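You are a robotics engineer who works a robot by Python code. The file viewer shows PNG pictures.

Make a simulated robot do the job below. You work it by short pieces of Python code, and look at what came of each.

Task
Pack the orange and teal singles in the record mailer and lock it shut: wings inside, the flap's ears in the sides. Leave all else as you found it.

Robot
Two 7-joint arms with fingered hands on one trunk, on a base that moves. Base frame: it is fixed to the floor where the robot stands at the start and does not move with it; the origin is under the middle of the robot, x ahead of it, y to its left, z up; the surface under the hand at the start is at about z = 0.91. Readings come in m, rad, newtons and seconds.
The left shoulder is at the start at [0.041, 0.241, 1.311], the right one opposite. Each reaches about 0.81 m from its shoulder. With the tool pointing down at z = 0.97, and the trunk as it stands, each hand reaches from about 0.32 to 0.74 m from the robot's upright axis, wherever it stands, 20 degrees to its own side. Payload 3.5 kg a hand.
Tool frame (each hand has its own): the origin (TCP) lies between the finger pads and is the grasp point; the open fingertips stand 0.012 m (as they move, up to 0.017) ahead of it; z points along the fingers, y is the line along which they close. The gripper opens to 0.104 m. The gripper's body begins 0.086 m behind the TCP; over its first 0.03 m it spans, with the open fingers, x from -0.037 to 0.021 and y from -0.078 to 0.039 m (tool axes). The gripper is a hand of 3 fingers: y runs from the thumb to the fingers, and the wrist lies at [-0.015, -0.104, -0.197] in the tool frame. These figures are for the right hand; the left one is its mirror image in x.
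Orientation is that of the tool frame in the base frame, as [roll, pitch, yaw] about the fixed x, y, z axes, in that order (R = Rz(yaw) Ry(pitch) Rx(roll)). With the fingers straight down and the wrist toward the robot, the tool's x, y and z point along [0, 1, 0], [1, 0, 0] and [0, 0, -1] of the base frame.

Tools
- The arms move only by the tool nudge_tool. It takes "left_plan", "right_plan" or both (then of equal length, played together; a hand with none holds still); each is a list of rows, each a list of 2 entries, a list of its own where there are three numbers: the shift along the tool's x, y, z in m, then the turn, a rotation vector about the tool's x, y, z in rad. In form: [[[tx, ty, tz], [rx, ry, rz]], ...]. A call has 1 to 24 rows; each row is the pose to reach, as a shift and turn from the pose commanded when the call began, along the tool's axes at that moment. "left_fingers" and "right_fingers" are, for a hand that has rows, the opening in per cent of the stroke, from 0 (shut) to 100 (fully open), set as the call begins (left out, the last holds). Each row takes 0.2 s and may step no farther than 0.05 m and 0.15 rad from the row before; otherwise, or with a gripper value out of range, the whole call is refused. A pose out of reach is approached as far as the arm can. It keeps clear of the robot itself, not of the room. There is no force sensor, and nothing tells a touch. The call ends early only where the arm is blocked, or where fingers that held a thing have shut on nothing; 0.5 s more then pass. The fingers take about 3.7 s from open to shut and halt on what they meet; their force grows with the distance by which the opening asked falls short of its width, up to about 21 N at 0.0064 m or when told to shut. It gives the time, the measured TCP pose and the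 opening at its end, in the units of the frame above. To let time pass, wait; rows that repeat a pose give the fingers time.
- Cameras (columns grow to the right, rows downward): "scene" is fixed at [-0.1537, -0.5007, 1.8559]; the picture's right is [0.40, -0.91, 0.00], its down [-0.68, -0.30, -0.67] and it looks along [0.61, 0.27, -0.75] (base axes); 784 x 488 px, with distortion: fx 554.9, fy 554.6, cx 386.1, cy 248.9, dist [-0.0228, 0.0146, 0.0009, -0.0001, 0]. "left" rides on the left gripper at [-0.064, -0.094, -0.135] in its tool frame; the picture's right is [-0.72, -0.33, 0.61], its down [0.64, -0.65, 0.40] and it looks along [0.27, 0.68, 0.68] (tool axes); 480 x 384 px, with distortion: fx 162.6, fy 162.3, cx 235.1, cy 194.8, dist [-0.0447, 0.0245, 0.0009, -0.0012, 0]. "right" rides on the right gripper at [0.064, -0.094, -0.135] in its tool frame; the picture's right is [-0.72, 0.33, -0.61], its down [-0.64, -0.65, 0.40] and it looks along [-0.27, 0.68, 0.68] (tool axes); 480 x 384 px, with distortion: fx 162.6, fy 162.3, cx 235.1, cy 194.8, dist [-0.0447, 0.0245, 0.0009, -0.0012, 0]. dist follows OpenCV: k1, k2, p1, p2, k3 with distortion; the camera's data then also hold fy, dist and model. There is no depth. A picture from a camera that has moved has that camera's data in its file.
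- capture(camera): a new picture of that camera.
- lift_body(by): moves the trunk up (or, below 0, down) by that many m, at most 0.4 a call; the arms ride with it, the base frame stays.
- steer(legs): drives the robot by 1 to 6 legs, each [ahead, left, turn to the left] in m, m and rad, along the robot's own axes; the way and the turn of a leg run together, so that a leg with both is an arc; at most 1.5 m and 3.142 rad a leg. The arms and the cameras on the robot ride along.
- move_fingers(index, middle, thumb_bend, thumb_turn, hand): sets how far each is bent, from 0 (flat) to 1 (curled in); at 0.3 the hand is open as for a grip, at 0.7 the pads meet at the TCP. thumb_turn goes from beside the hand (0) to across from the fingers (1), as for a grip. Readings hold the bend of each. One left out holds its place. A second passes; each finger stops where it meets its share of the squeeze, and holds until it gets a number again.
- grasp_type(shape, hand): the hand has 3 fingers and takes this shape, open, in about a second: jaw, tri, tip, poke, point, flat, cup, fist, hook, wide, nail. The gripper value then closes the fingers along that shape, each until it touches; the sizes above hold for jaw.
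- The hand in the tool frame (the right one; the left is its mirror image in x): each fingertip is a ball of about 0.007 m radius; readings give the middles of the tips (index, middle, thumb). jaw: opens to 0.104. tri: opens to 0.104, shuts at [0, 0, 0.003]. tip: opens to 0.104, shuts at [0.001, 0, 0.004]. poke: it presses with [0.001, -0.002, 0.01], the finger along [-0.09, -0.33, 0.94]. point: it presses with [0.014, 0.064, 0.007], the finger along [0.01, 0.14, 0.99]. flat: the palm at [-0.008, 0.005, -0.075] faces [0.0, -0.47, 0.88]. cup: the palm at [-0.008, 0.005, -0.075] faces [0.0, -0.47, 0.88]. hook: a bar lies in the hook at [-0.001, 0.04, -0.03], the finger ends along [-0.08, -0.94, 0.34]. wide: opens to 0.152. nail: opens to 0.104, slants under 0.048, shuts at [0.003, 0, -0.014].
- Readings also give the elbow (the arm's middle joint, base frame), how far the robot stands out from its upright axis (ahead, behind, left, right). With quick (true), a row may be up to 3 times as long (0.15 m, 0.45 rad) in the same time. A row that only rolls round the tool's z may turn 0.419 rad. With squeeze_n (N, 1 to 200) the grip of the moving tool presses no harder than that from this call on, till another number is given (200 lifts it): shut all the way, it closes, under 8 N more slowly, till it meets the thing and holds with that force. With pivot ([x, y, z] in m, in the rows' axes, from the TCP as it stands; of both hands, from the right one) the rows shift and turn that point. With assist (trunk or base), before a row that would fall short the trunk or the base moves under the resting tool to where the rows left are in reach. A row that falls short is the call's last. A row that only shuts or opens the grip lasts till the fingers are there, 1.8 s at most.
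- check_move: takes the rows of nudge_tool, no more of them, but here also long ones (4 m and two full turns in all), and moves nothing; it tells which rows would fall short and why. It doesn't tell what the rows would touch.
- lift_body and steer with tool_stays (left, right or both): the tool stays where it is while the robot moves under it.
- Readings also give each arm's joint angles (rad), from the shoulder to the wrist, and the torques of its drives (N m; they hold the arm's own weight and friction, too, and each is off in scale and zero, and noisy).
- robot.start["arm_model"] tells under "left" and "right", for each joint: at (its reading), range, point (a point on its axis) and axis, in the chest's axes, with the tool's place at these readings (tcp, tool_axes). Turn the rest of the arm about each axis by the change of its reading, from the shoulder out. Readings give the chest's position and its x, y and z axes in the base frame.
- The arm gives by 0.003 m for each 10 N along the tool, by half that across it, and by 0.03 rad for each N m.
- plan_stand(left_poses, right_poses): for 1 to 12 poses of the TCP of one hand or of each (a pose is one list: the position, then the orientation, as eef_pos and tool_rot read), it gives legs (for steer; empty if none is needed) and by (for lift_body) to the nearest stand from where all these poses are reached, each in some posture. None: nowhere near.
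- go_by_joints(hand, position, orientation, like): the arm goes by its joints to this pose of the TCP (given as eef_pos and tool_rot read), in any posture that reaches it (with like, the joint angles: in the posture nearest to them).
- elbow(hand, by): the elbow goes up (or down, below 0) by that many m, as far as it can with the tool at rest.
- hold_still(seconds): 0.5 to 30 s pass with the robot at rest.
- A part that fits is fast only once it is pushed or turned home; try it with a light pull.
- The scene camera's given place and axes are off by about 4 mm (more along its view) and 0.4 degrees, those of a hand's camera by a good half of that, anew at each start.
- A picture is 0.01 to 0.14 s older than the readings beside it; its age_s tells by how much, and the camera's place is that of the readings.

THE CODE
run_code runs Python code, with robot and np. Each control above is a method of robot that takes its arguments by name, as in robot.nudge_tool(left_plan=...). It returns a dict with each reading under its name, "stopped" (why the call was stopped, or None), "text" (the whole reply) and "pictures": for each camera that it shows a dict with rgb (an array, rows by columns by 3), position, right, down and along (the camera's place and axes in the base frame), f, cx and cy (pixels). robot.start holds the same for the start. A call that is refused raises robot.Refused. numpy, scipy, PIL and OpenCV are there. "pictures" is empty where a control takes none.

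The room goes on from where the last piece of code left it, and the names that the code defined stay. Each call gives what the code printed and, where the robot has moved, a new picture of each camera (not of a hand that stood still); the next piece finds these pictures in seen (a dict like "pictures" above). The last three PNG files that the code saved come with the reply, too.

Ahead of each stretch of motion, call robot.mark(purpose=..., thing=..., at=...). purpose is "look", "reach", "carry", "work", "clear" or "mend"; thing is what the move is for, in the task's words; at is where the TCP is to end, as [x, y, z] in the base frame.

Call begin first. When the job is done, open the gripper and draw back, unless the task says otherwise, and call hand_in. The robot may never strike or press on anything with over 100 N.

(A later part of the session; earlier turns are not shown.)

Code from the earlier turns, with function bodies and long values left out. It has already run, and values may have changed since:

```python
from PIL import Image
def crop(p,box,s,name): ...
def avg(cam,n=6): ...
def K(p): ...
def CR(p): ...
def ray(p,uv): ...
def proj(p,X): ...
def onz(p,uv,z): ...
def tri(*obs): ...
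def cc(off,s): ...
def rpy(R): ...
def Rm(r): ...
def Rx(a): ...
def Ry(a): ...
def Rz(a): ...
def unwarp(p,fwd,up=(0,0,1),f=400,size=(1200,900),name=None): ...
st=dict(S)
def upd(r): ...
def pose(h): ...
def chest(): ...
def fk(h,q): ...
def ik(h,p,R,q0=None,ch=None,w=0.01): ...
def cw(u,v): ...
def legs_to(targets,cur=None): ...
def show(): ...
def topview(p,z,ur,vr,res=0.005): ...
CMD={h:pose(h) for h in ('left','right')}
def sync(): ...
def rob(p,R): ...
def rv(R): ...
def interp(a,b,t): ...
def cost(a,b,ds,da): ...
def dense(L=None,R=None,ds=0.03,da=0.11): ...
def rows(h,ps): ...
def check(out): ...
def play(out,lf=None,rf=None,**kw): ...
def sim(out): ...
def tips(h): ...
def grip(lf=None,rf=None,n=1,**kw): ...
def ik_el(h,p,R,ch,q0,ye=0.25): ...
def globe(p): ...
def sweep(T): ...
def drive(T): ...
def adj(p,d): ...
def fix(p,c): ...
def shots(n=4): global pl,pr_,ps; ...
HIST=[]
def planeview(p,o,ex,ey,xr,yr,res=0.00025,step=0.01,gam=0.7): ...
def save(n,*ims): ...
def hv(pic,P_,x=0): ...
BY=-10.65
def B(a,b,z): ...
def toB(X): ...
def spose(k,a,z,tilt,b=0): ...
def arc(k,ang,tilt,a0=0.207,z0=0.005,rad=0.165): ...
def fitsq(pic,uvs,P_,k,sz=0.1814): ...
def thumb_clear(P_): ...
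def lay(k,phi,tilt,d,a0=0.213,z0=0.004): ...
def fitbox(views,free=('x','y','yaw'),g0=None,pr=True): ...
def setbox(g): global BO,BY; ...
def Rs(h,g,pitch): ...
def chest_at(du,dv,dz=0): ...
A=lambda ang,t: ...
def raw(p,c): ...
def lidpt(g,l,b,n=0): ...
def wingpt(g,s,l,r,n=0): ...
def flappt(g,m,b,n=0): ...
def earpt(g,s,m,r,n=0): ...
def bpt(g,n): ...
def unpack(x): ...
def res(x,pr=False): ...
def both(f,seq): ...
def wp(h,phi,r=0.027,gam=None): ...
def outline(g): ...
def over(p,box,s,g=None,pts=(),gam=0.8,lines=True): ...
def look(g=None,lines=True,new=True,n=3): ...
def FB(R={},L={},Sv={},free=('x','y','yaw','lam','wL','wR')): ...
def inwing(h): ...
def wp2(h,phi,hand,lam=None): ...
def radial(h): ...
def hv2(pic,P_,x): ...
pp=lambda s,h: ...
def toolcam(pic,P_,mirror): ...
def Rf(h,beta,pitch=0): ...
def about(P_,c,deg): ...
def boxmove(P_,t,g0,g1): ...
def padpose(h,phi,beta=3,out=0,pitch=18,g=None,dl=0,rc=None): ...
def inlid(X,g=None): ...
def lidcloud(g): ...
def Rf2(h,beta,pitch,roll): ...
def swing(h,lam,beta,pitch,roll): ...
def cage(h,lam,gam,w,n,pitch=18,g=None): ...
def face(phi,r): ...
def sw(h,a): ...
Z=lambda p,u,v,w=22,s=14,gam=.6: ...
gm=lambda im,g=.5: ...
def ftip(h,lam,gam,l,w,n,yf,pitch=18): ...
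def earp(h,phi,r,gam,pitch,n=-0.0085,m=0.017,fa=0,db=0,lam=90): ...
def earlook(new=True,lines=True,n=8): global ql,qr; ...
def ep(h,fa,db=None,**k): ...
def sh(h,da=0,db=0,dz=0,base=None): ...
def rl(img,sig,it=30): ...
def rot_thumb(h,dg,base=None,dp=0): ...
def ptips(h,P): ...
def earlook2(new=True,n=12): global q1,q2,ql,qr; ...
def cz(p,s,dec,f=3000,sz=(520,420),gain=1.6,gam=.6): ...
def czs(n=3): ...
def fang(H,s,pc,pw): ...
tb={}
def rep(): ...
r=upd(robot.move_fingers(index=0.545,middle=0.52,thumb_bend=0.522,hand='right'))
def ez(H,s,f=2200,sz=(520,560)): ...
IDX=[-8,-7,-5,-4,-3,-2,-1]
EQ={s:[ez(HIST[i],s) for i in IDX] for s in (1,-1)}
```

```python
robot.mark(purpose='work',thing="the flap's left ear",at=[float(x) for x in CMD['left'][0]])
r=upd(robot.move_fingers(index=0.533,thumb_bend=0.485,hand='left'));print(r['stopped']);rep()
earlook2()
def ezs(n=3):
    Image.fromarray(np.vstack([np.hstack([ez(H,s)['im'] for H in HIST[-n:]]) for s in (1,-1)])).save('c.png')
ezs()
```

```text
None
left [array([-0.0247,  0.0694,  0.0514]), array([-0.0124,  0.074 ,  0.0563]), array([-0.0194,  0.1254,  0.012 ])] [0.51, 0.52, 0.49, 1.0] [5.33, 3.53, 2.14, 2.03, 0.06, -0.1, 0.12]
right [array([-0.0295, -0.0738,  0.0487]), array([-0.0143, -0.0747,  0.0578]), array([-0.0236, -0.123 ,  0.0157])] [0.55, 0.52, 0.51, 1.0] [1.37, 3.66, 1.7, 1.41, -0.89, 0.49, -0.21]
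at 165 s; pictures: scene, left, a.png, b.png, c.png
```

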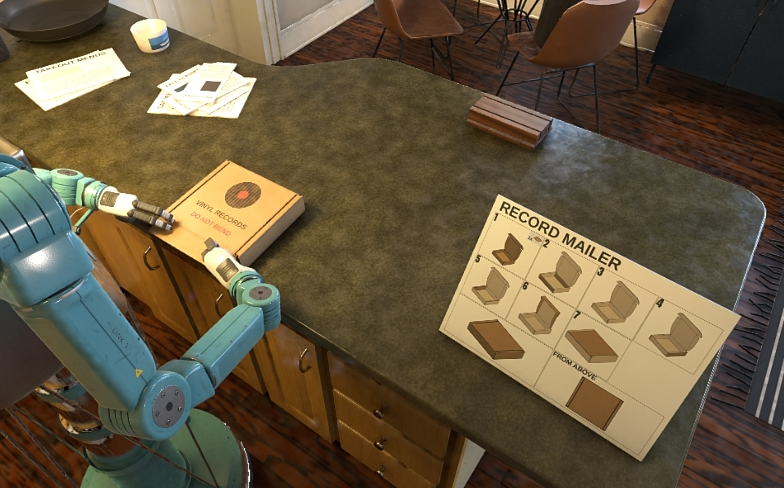

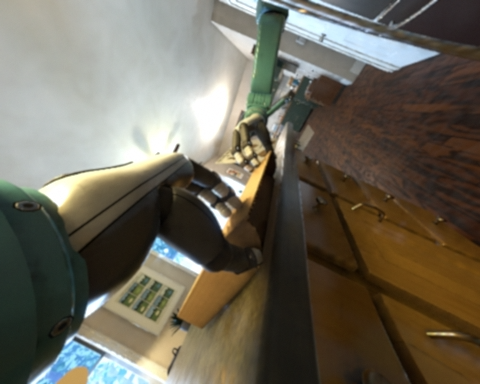

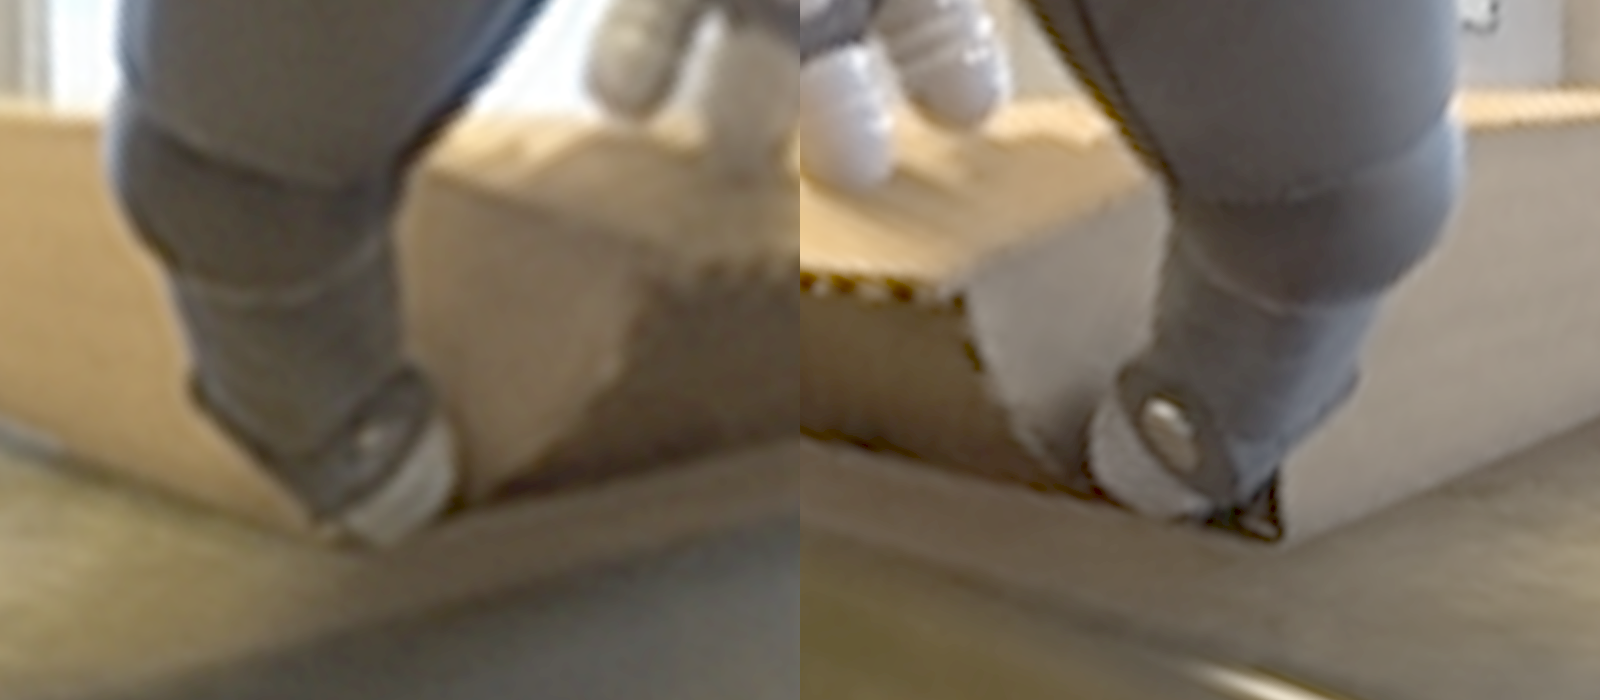

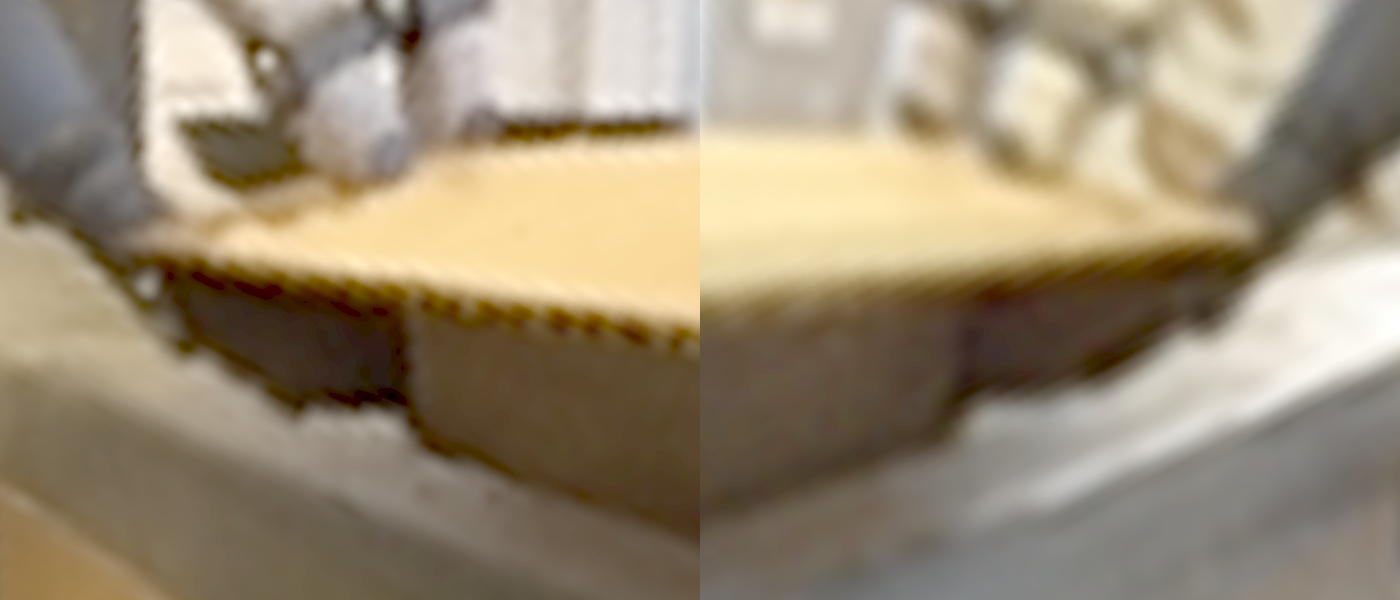

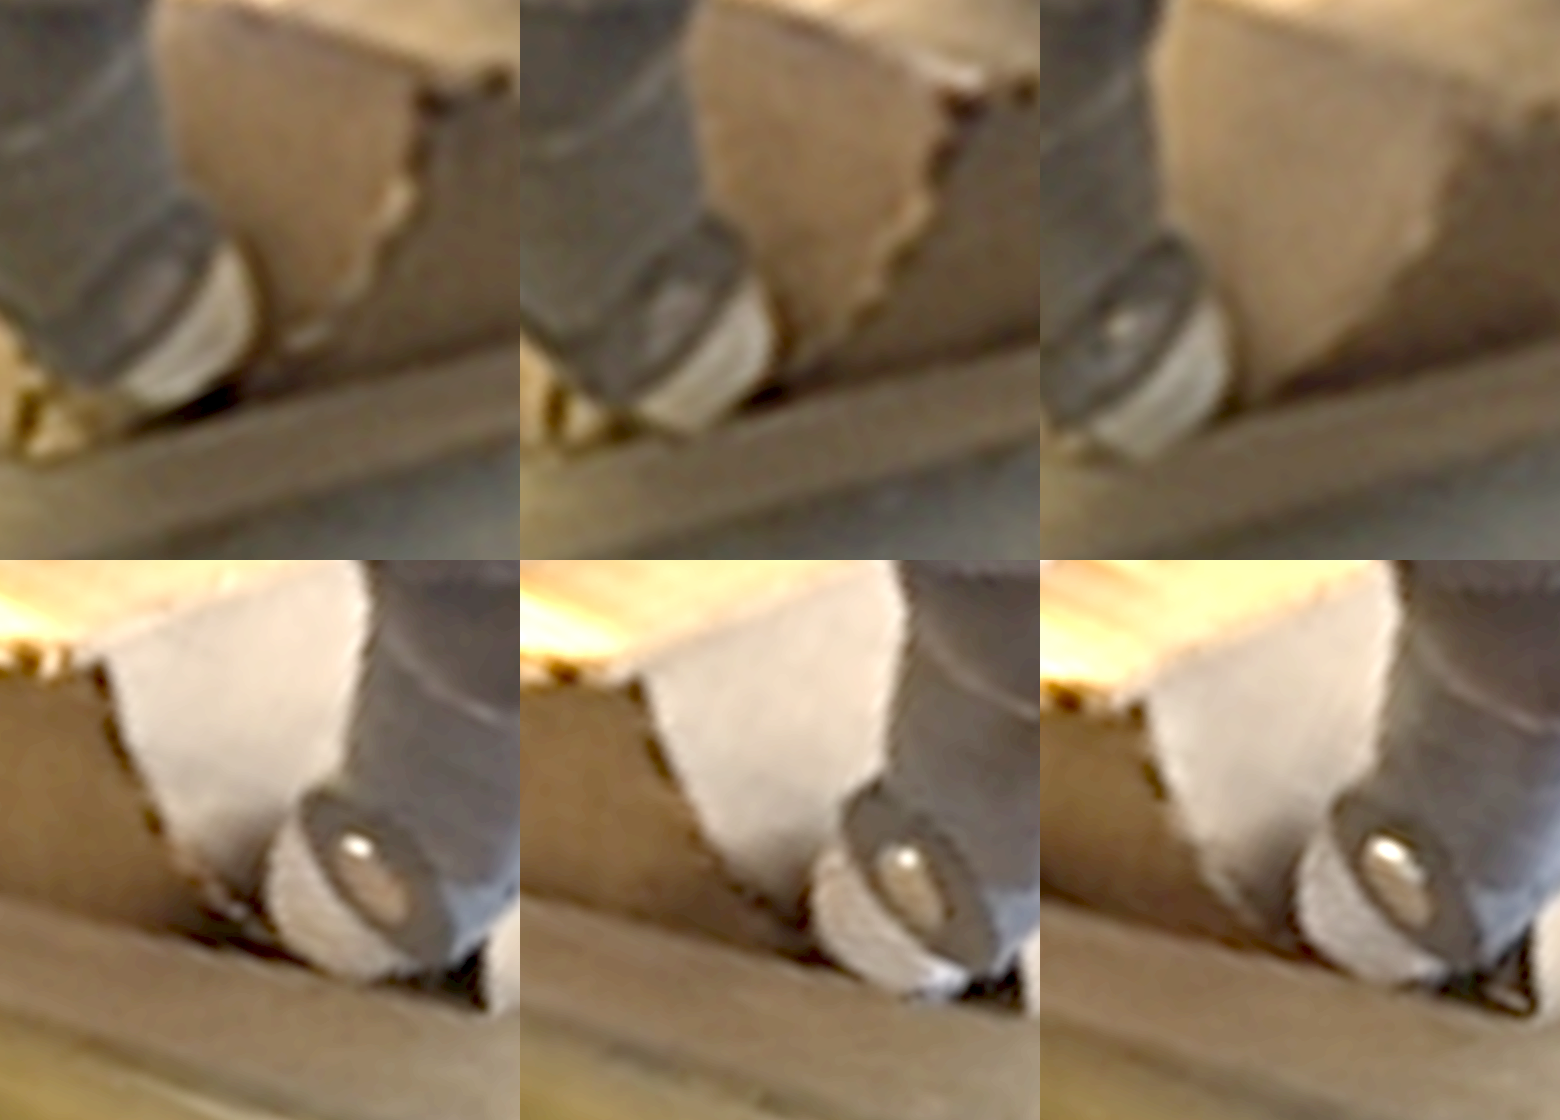

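```python
earlook2();ezs()
save('b.png',*[over(H[2],(130,150,320,300),2.7,lines=False) for H in HIST[-3:]])
print(st['text'])
```

```text
clock: 164.4
left_eef_pos: [0.4334, 0.3143, 0.9467]
left_tool_rot: [2.423, -0.388, 0.14]
left_width: 0.0543
left_shape: fingers
left_bend: [0.51, 0.52, 0.49, 1.0]
left_fingertips: [[-0.003, 0.032, 0.0031], [0.011, 0.0312, 0.003], [0.0025, -0.0365, 0.0028]]
left_joint angles: [0.068, 0.681, -0.798, 1.559, -0.642, 0.546, 0.634]
left_joint torques: [5.33, 3.53, 2.14, 2.03, 0.06, -0.1, 0.12]
left_elbow: [0.2162, 0.6868, 1.1647]
right_eef_pos: [0.3985, 0.1216, 0.9495]
right_tool_rot: [2.427, 0.382, 2.664]
right_width: 0.0447
right_shape: fingers
right_bend: [0.55, 0.52, 0.51, 1.0]
right_fingertips: [[0.0068, 0.0261, 0.0038], [-0.0103, 0.0309, 0.0041], [0.0, -0.033, 0.0032]]
right_joint angles: [-0.133, 0.394, -0.237, 1.538, 1.876, -0.958, -2.161]
right_joint torques: [1.37, 3.66, 1.7, 1.41, -0.89, 0.49, -0.21]
right_elbow: [0.0294, -0.0551, 1.1305]
trunk travel left (down, up): [-0.507, 0.247]
robot x, y, heading: [0.0821, 0.2913, -0.185]
stands out: [0.366, 0.24, 0.493, 0.416]
chest position: [0.0892, 0.2912, 1.4128]
chest axes: [[0.9826, -0.1848, -0.0203], [0.1848, 0.9828, -0.0004], [0.02, -0.0034, 0.9998]]
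at 165 s; pictures: a.png, c.png, b.png
```

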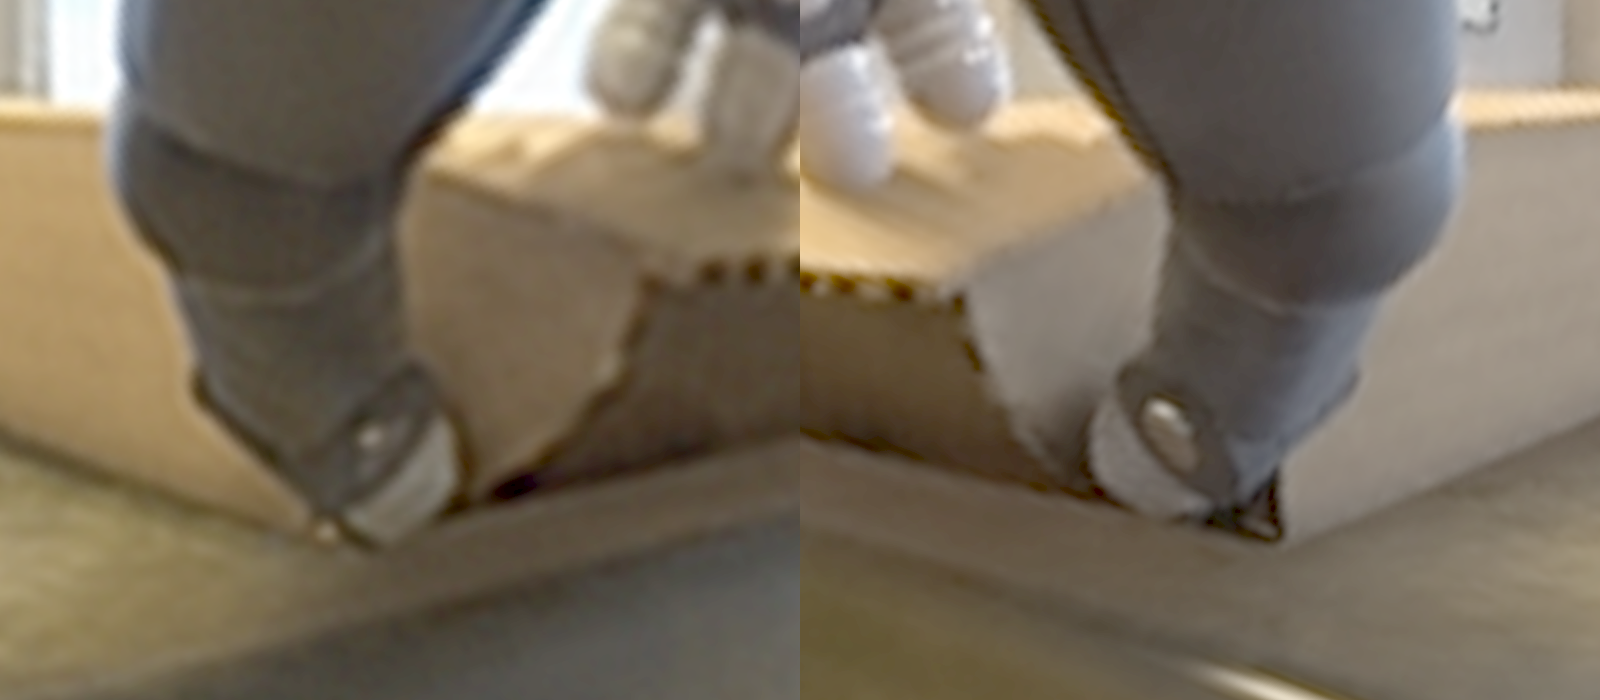

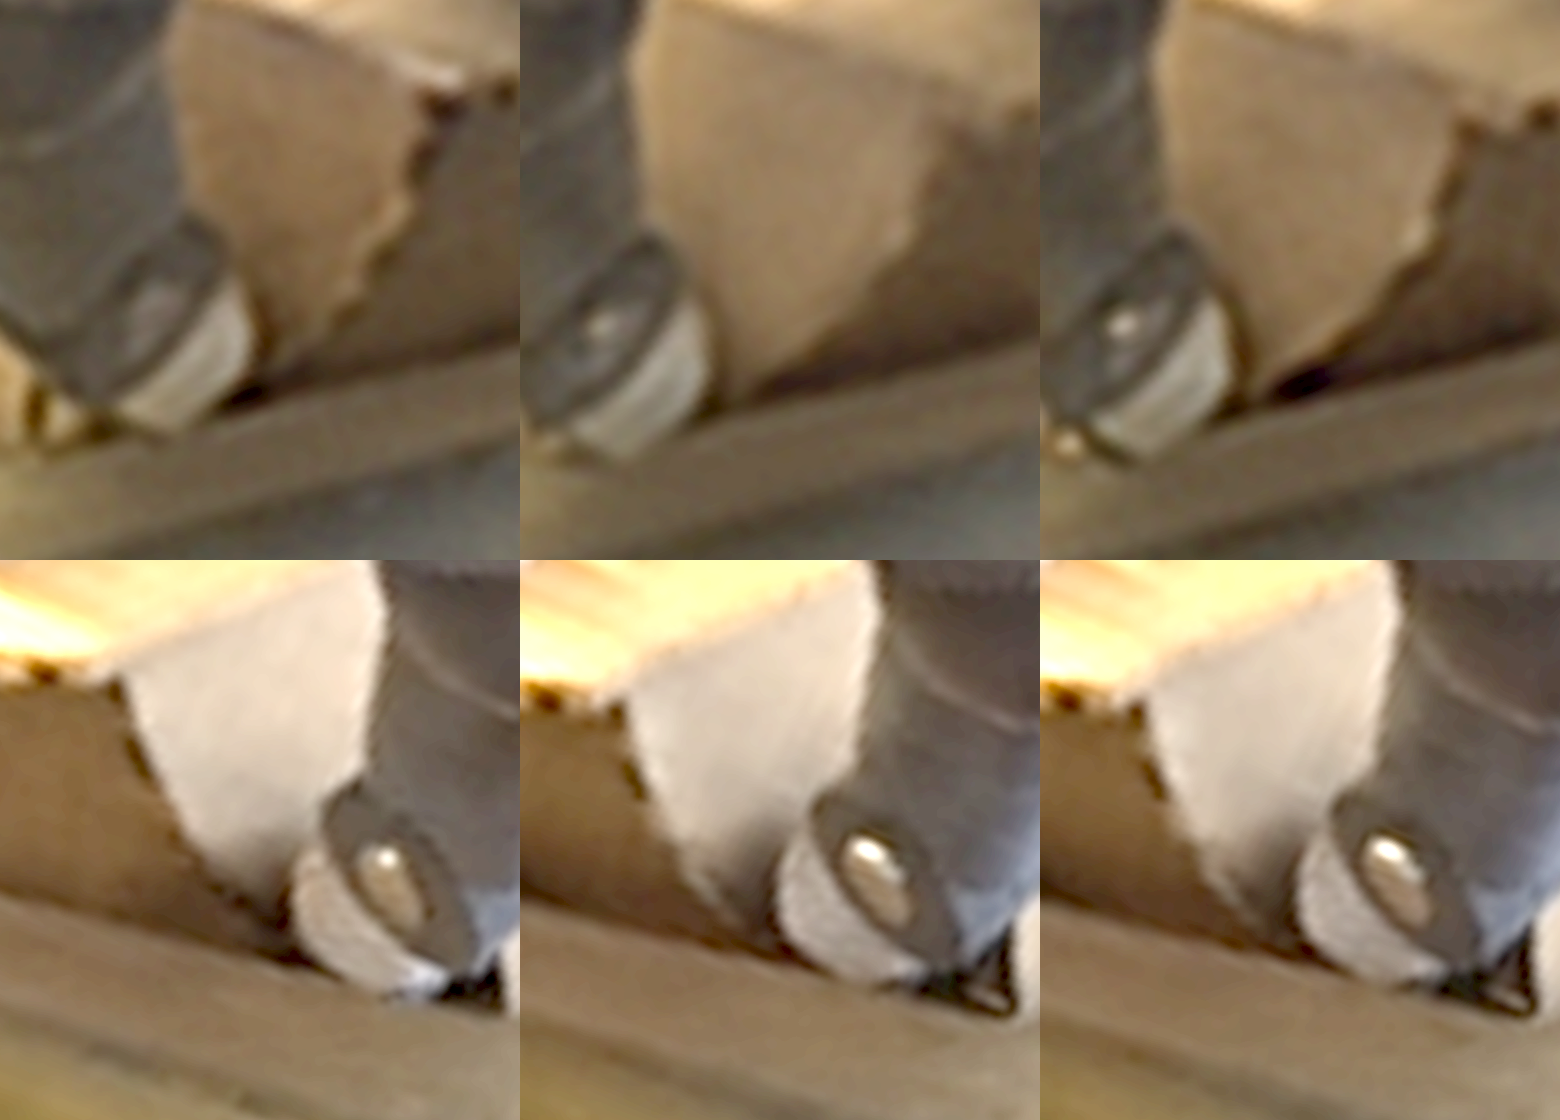

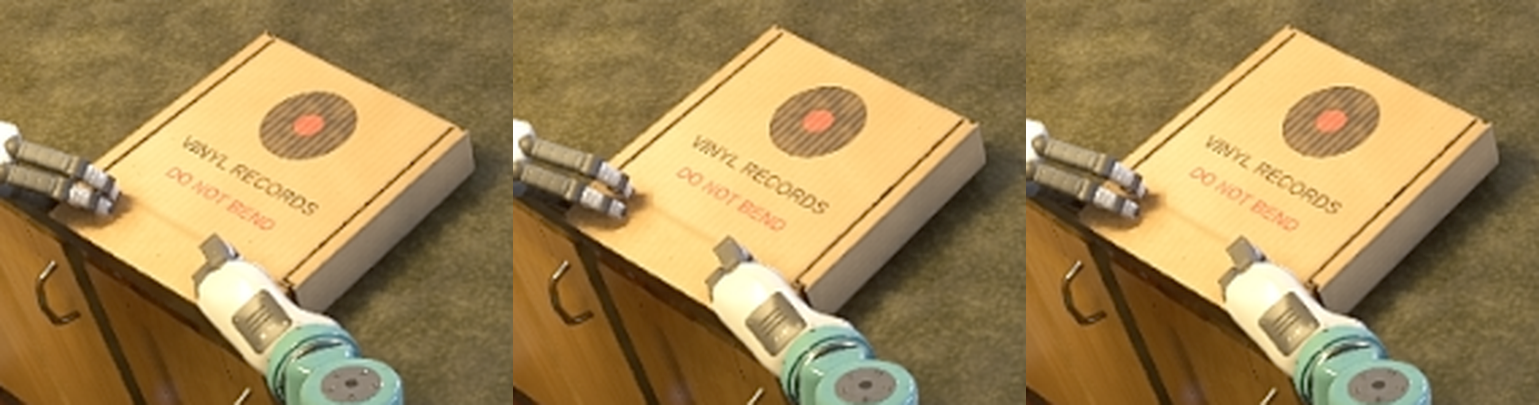

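```python
for H in HIST[8:]:
    s=H[3];print(s['clock'],s.get('left_shape'),s['left_bend'][:3],s['left_fingertips'][2],s['right_bend'][:3],s['right_fingertips'][2])
robot.mark(purpose='work',thing="the flap's right ear",at=[float(x) for x in CMD['right'][0]])
r=upd(robot.move_fingers(thumb_bend=0.495,hand='right'));print(r['stopped']);rep()
import time;time.sleep(1)
earlook2();ezs()
```

```text
102.0 jaw [0.7, 0.71, 0.69] [0.0011, -0.0102, 0.0032] [0.69, 0.7, 0.7] [-0.0006, -0.0082, 0.003]
104.7 jaw [0.7, 0.71, 0.69] [0.0015, -0.0089, 0.003] [0.7, 0.7, 0.69] [-0.0007, -0.0093, 0.0037]
109.0 fingers [0.58, 0.7, 0.58] [0.0023, -0.0358, 0.0033] [0.7, 0.69, 0.53] [-0.003, -0.0372, 0.0034]
114.0 flat [0.0, 0.0, 0.32] [-0.0405, 0.0562, -0.0466] [0.03, 0.02, 0.7] [0.0473, 0.0529, -0.0443]
118.3 flat [0.02, 0.0, 0.32] [-0.0405, 0.0562, -0.0466] [0.01, 0.01, 0.7] [0.0419, 0.0563, -0.0475]
121.6 flat [0.0, 0.0, 0.32] [-0.0423, 0.0559, -0.0473] [0.04, 0.0, 0.7] [0.0419, 0.0563, -0.0475]
123.5 flat [0.0, 0.0, 0.7] [-0.04, 0.0571, -0.0468] [0.0, 0.0, 0.7] [0.0419, 0.0563, -0.0475]
127.6 flat [0.0, 0.0, 0.7] [-0.04, 0.0571, -0.0468] [0.01, 0.01, 0.7] [0.0419, 0.0563, -0.0475]
129.5 flat [0.0, 0.0, 0.7] [-0.04, 0.0571, -0.0468] [0.0, 0.0, 0.7] [0.0419, 0.0563, -0.0475]
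133.3 flat [0.0, 0.0, 0.7] [-0.0408, 0.0563, -0.047] [0.0, 0.0, 0.7] [0.0419, 0.0563, -0.0475]
140.7 jaw [0.56, 0.56, 0.55] [0.0011, -0.0262, 0.0032] [0.56, 0.56, 0.55] [-0.0005, -0.0268, 0.0034]
143.5 jaw [0.61, 0.61, 0.61] [-0.0006, -0.0198, 0.0037] [0.64, 0.62, 0.61] [-0.001, -0.0201, 0.003]
145.8 jaw [0.61, 0.61, 0.61] [-0.0002, -0.0209, 0.0028] [0.65, 0.62, 0.6] [-0.0003, -0.022, 0.0031]
145.8 jaw [0.61, 0.61, 0.61] [-0.0002, -0.0209, 0.0028] [0.65, 0.62, 0.6] [-0.0003, -0.022, 0.0031]
148.7 jaw [0.55, 0.56, 0.55] [-0.0003, -0.0263, 0.0027] [0.55, 0.56, 0.57] [-0.0002, -0.0262, 0.0031]
151.2 jaw [0.57, 0.56, 0.55] [-0.0003, -0.0263, 0.0027] [0.56, 0.56, 0.57] [-0.0002, -0.0262, 0.0031]
154.2 jaw [0.57, 0.56, 0.55] [0.0001, -0.0263, 0.0024] [0.56, 0.56, 0.55] [-0.0007, -0.0272, 0.0032]
154.2 jaw [0.57, 0.56, 0.55] [0.0001, -0.0263, 0.0024] [0.56, 0.56, 0.55] [-0.0007, -0.0272, 0.0032]
155.1 jaw [0.57, 0.56, 0.57] [-0.0004, -0.0247, 0.0028] [0.56, 0.56, 0.56] [-0.0003, -0.0264, 0.0035]
156.1 jaw [0.55, 0.56, 0.56] [0.0003, -0.0264, 0.0039] [0.55, 0.56, 0.56] [-0.0014, -0.0271, 0.003]
156.1 jaw [0.55, 0.56, 0.56] [0.0003, -0.0264, 0.0039] [0.55, 0.56, 0.56] [-0.0014, -0.0271, 0.003]
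157.1 jaw [0.56, 0.56, 0.53] [-0.0009, -0.0272, 0.0014] [0.56, 0.56, 0.56] [-0.0004, -0.027, 0.0036]
158.7 jaw [0.52, 0.53, 0.52] [0.0013, -0.0322, 0.0032] [0.51, 0.53, 0.51] [-0.0003, -0.0319, 0.0028]
159.8 jaw [0.52, 0.54, 0.53] [0.0002, -0.0281, 0.0028] [0.52, 0.54, 0.54] [0.0001, -0.0278, 0.0027]
163.1 fingers [0.54, 0.52, 0.52] [0.0013, -0.0319, 0.0025] [0.55, 0.52, 0.51] [0.0, -0.033, 0.0032]
164.4 fingers [0.51, 0.52, 0.49] [0.0025, -0.0365, 0.0028] [0.55, 0.52, 0.51] [0.0, -0.033, 0.0032]
164.4 fingers [0.51, 0.52, 0.49] [0.0025, -0.0365, 0.0028] [0.55, 0.52, 0.51] [0.0, -0.033, 0.0032]
None
left [array([-0.0262,  0.0695,  0.0508]), array([-0.0113,  0.0746,  0.0554]), array([-0.0197,  0.124 ,  0.0135])] [0.52, 0.52, 0.5, 1.0] [4.76, 3.29, 1.67, 1.73, 0.02, 0.0, 0.13]
right [array([-0.0275, -0.0747,  0.0494]), array([-0.0137, -0.0775,  0.0583]), array([-0.023 , -0.1259,  0.0162])] [0.54, 0.52, 0.51, 1.0] [2.11, 3.44, 1.0, 2.03, -0.56, 0.23, -0.19]
at 167 s; pictures: scene, a.png, b.png, c.png
```

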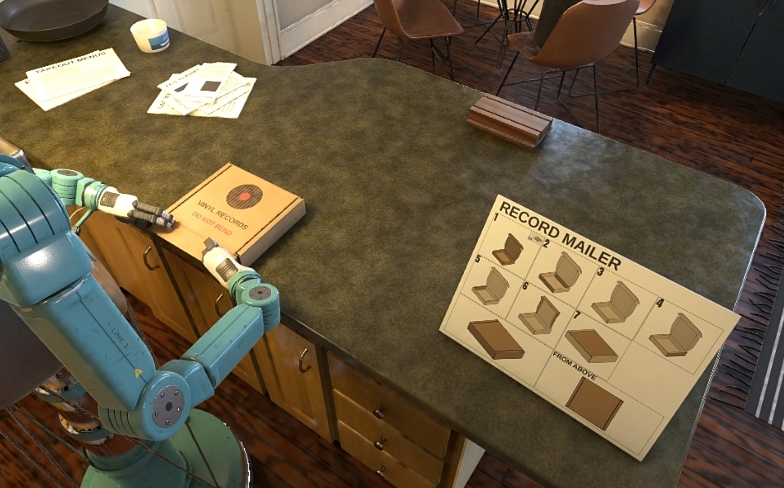

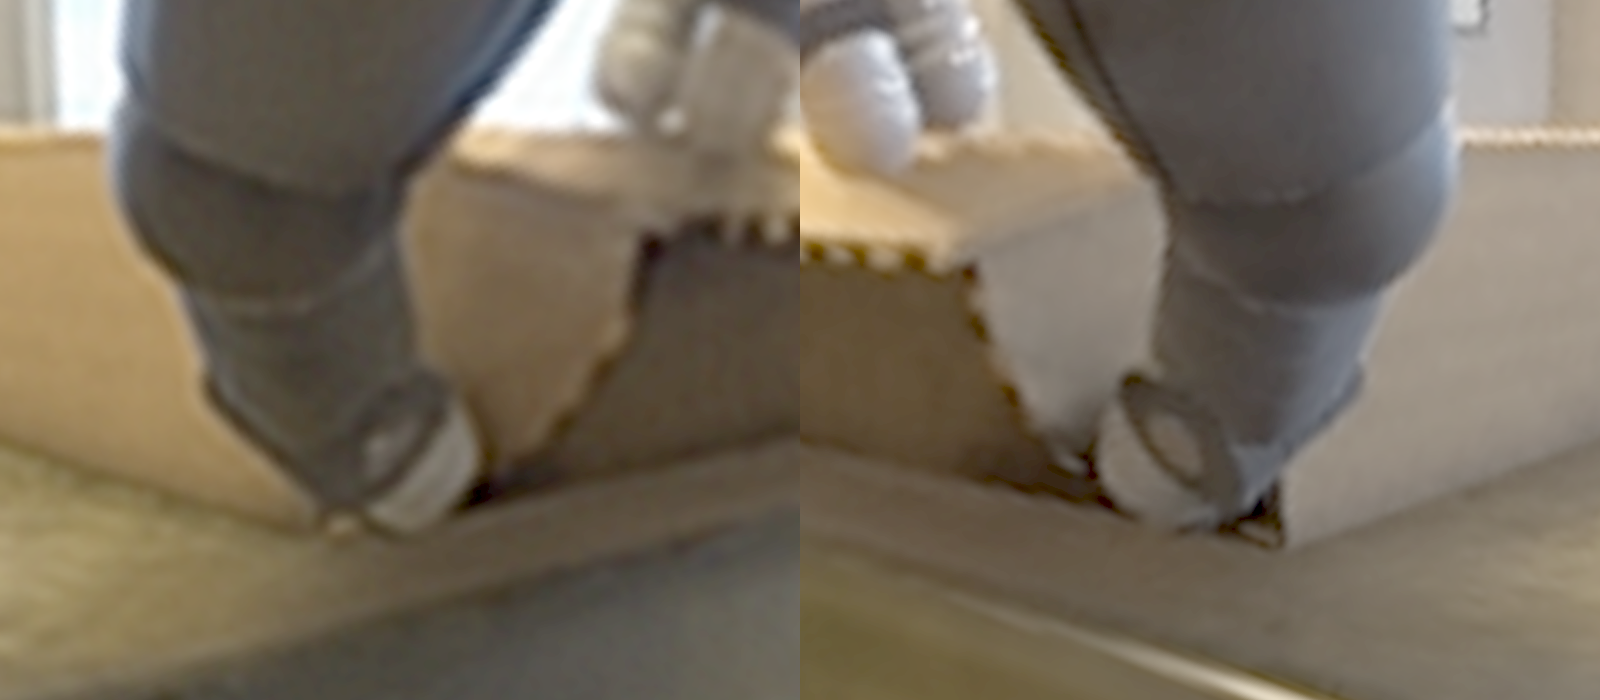

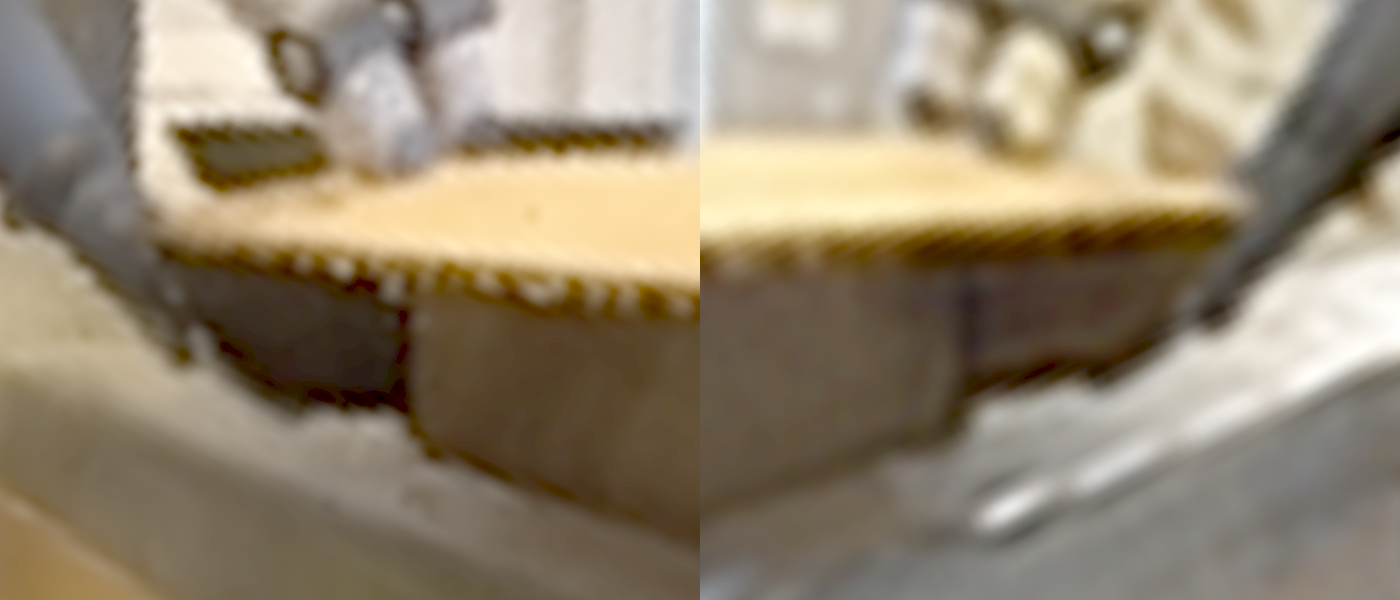

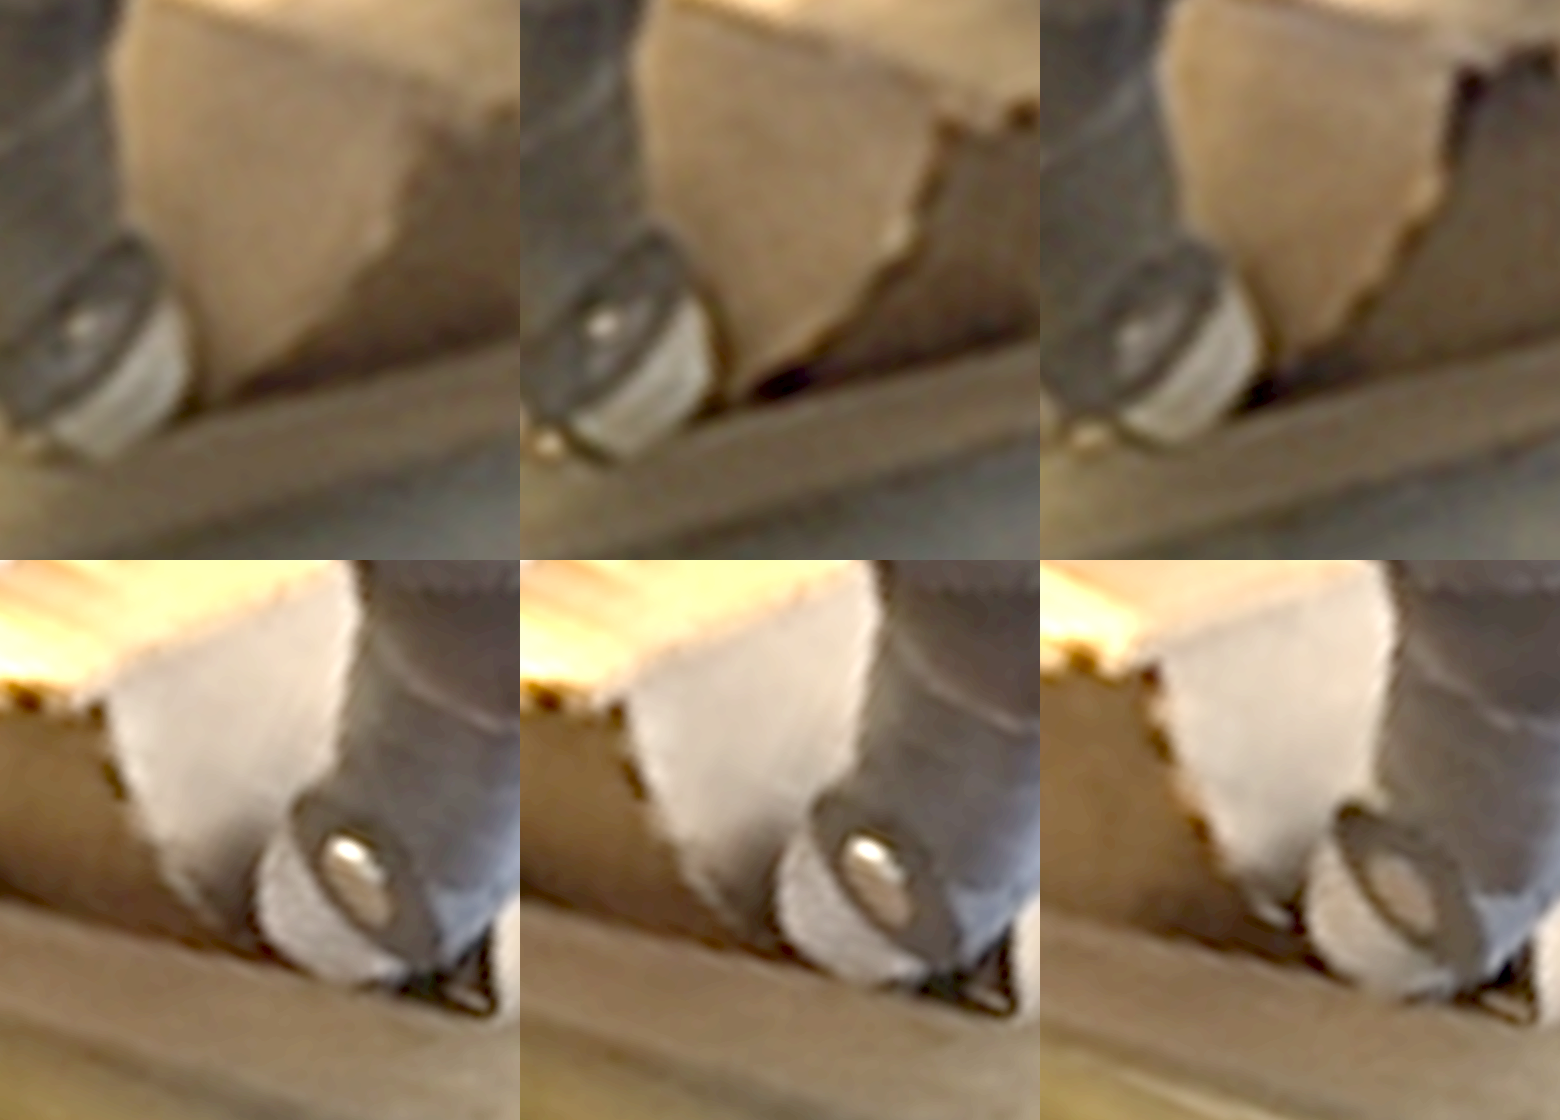

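```python
PL=sh('left',0,0,0.0005,rot_thumb('left',5.5));PR=sh('right',0,0,0.0003,rot_thumb('right',5))
print(ptips('left',PL),ptips('right',PR))
o=dense(L=[PL],R=[PR],da=0.018)
robot.mark(purpose='work',thing="the flap's ears",at=[float(x) for x in o['right'][-1][0]])
play(o);rep()
time.sleep(1)
earlook2();ezs()
```

```text
[array([-0.0272,  0.0669,  0.0446]), array([-0.0123,  0.0716,  0.0496]), array([-0.0212,  0.1251,  0.0132])] [array([-0.0269, -0.0724,  0.0412]), array([-0.0131, -0.0744,  0.0503]), array([-0.0226, -0.1264,  0.013 ])]
left err mm [-1.4 -0.4  3.8] rad 0.022 w 0.0542
right err mm [-1.   0.4  3.1] rad 0.012 w 0.046
left [array([-0.0287,  0.0663,  0.047 ]), array([-0.015 ,  0.0714,  0.0545]), array([-0.0217,  0.1279,  0.0142])] [0.52, 0.53, 0.47, 1.0] [3.96, 4.07, 2.16, 0.6, -0.11, -0.51, -0.01]
right [array([-0.0291, -0.0702,  0.0453]), array([-0.0143, -0.0743,  0.0538]), array([-0.0224, -0.1245,  0.0182])] [0.52, 0.52, 0.54, 1.0] [2.12, 2.8, 0.27, 2.85, -0.39, 0.04, -0.07]
at 169 s; pictures: scene, right, left, a.png, b.png, c.png
```

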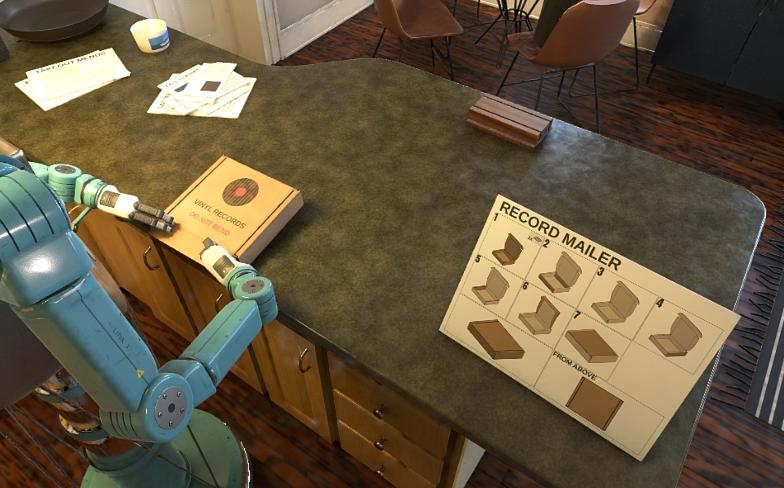

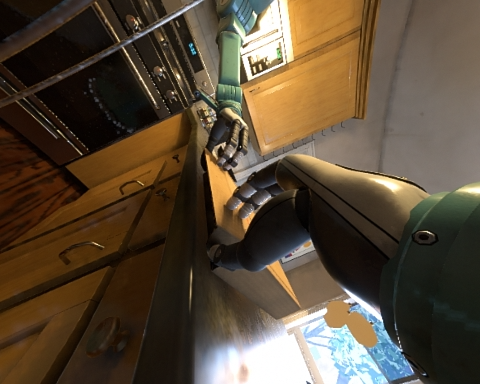

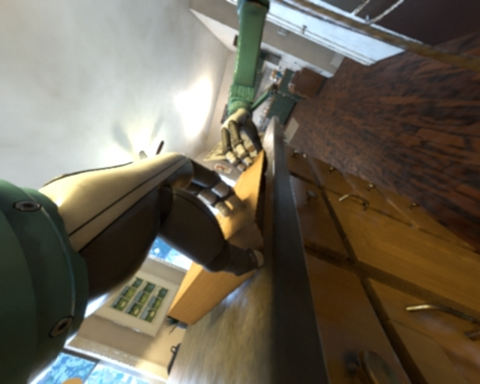

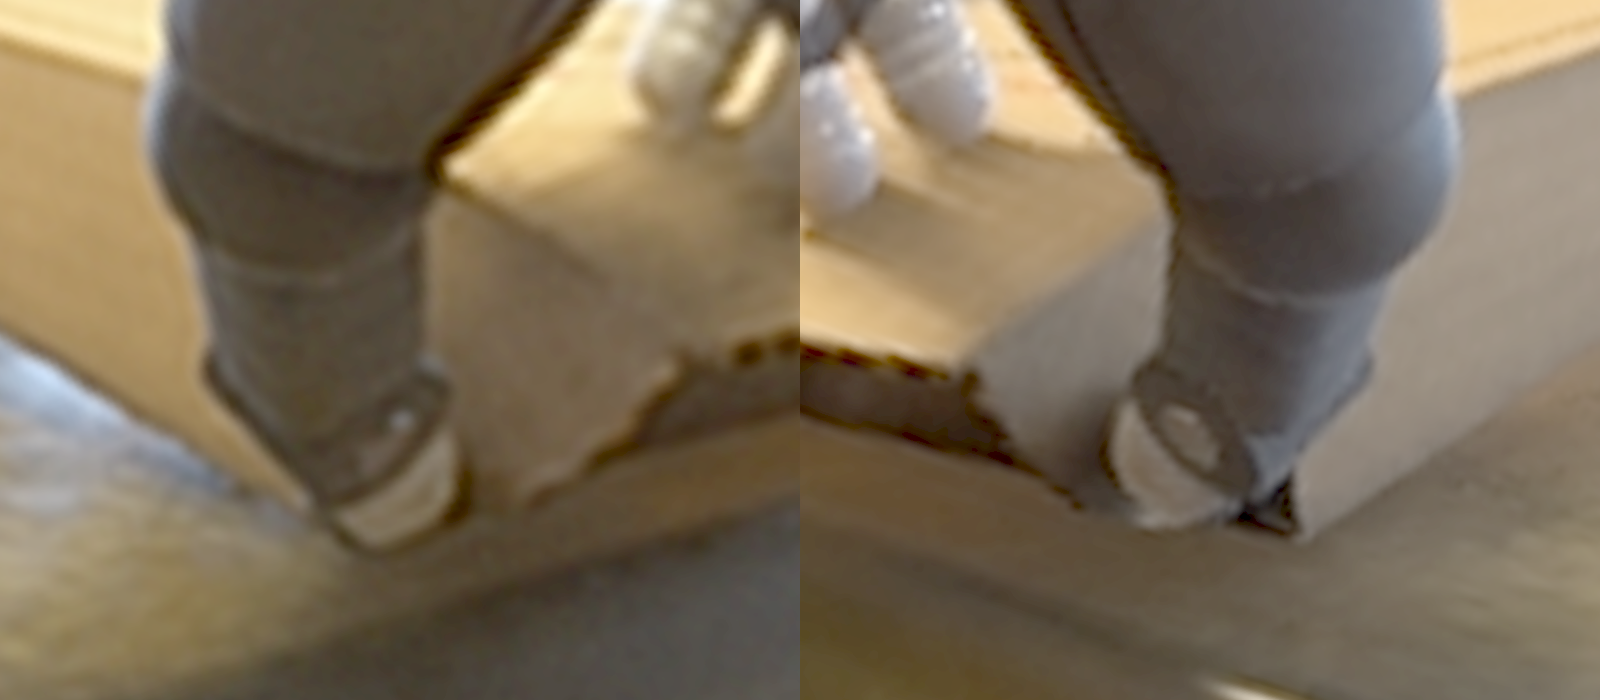

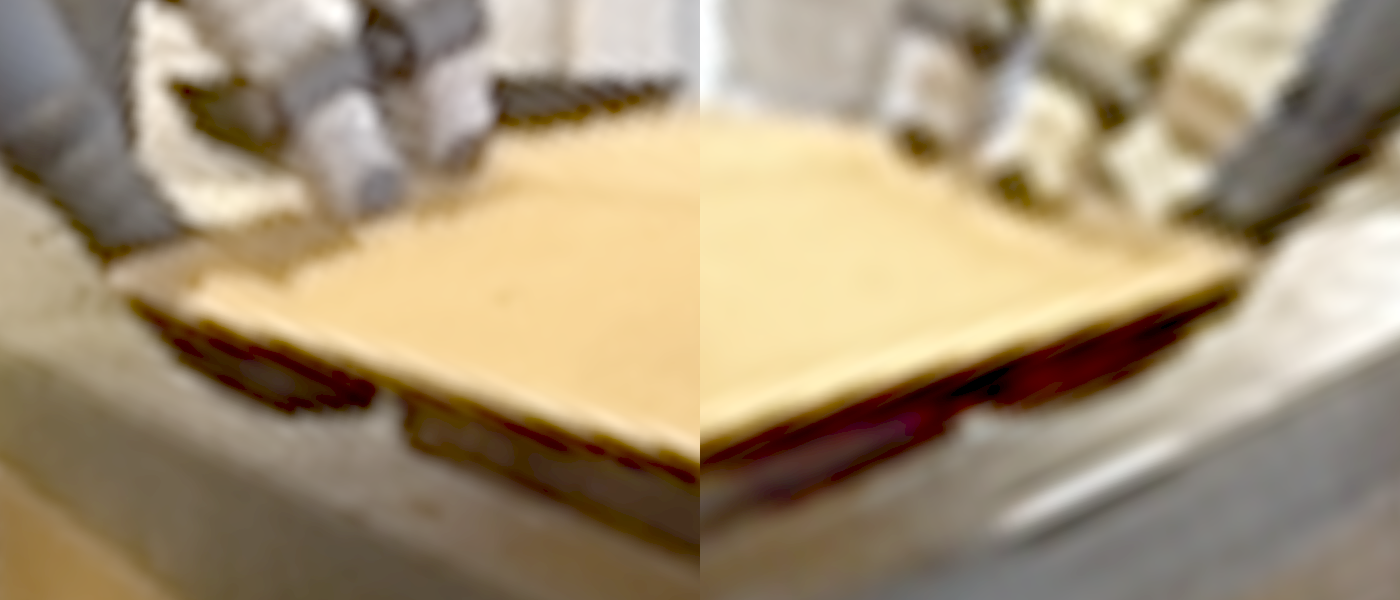

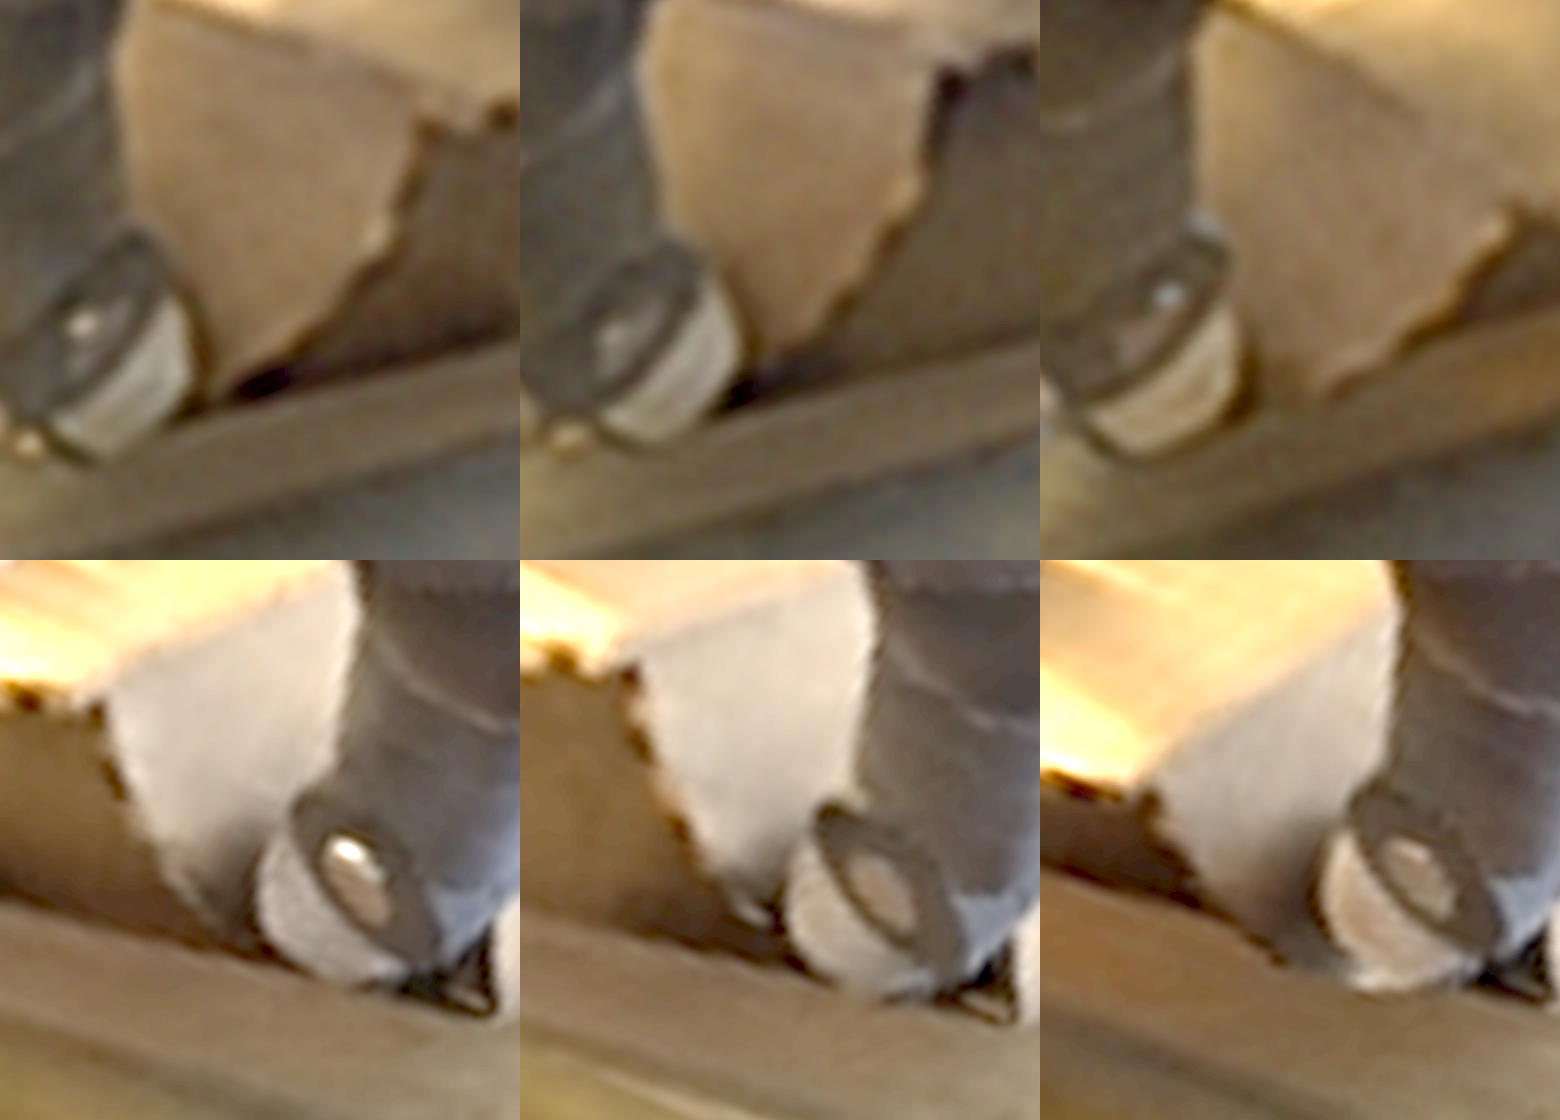

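```python
def wide():
    global wl_,wr_
    wl_=unwarp(dict(pl,rgb=rl(pl['rgb'],0.9,10)),B(0.0,.125,.03)-pl['position'],f=900,size=(1500,520));wr_=unwarp(pr_,B(0.0,-.125,.03)-pr_['position'],f=900,size=(1500,520))
    Image.fromarray(np.vstack([over(q,(0,0,1500,520),1,lines=False,gam=.5) for q in (wl_,wr_)])).save('a.png')
    save('c.png',over(ps,(130,140,320,300),5,lines=False))
wide()
```

```text
at 169 s; pictures: a.png, c.png
```

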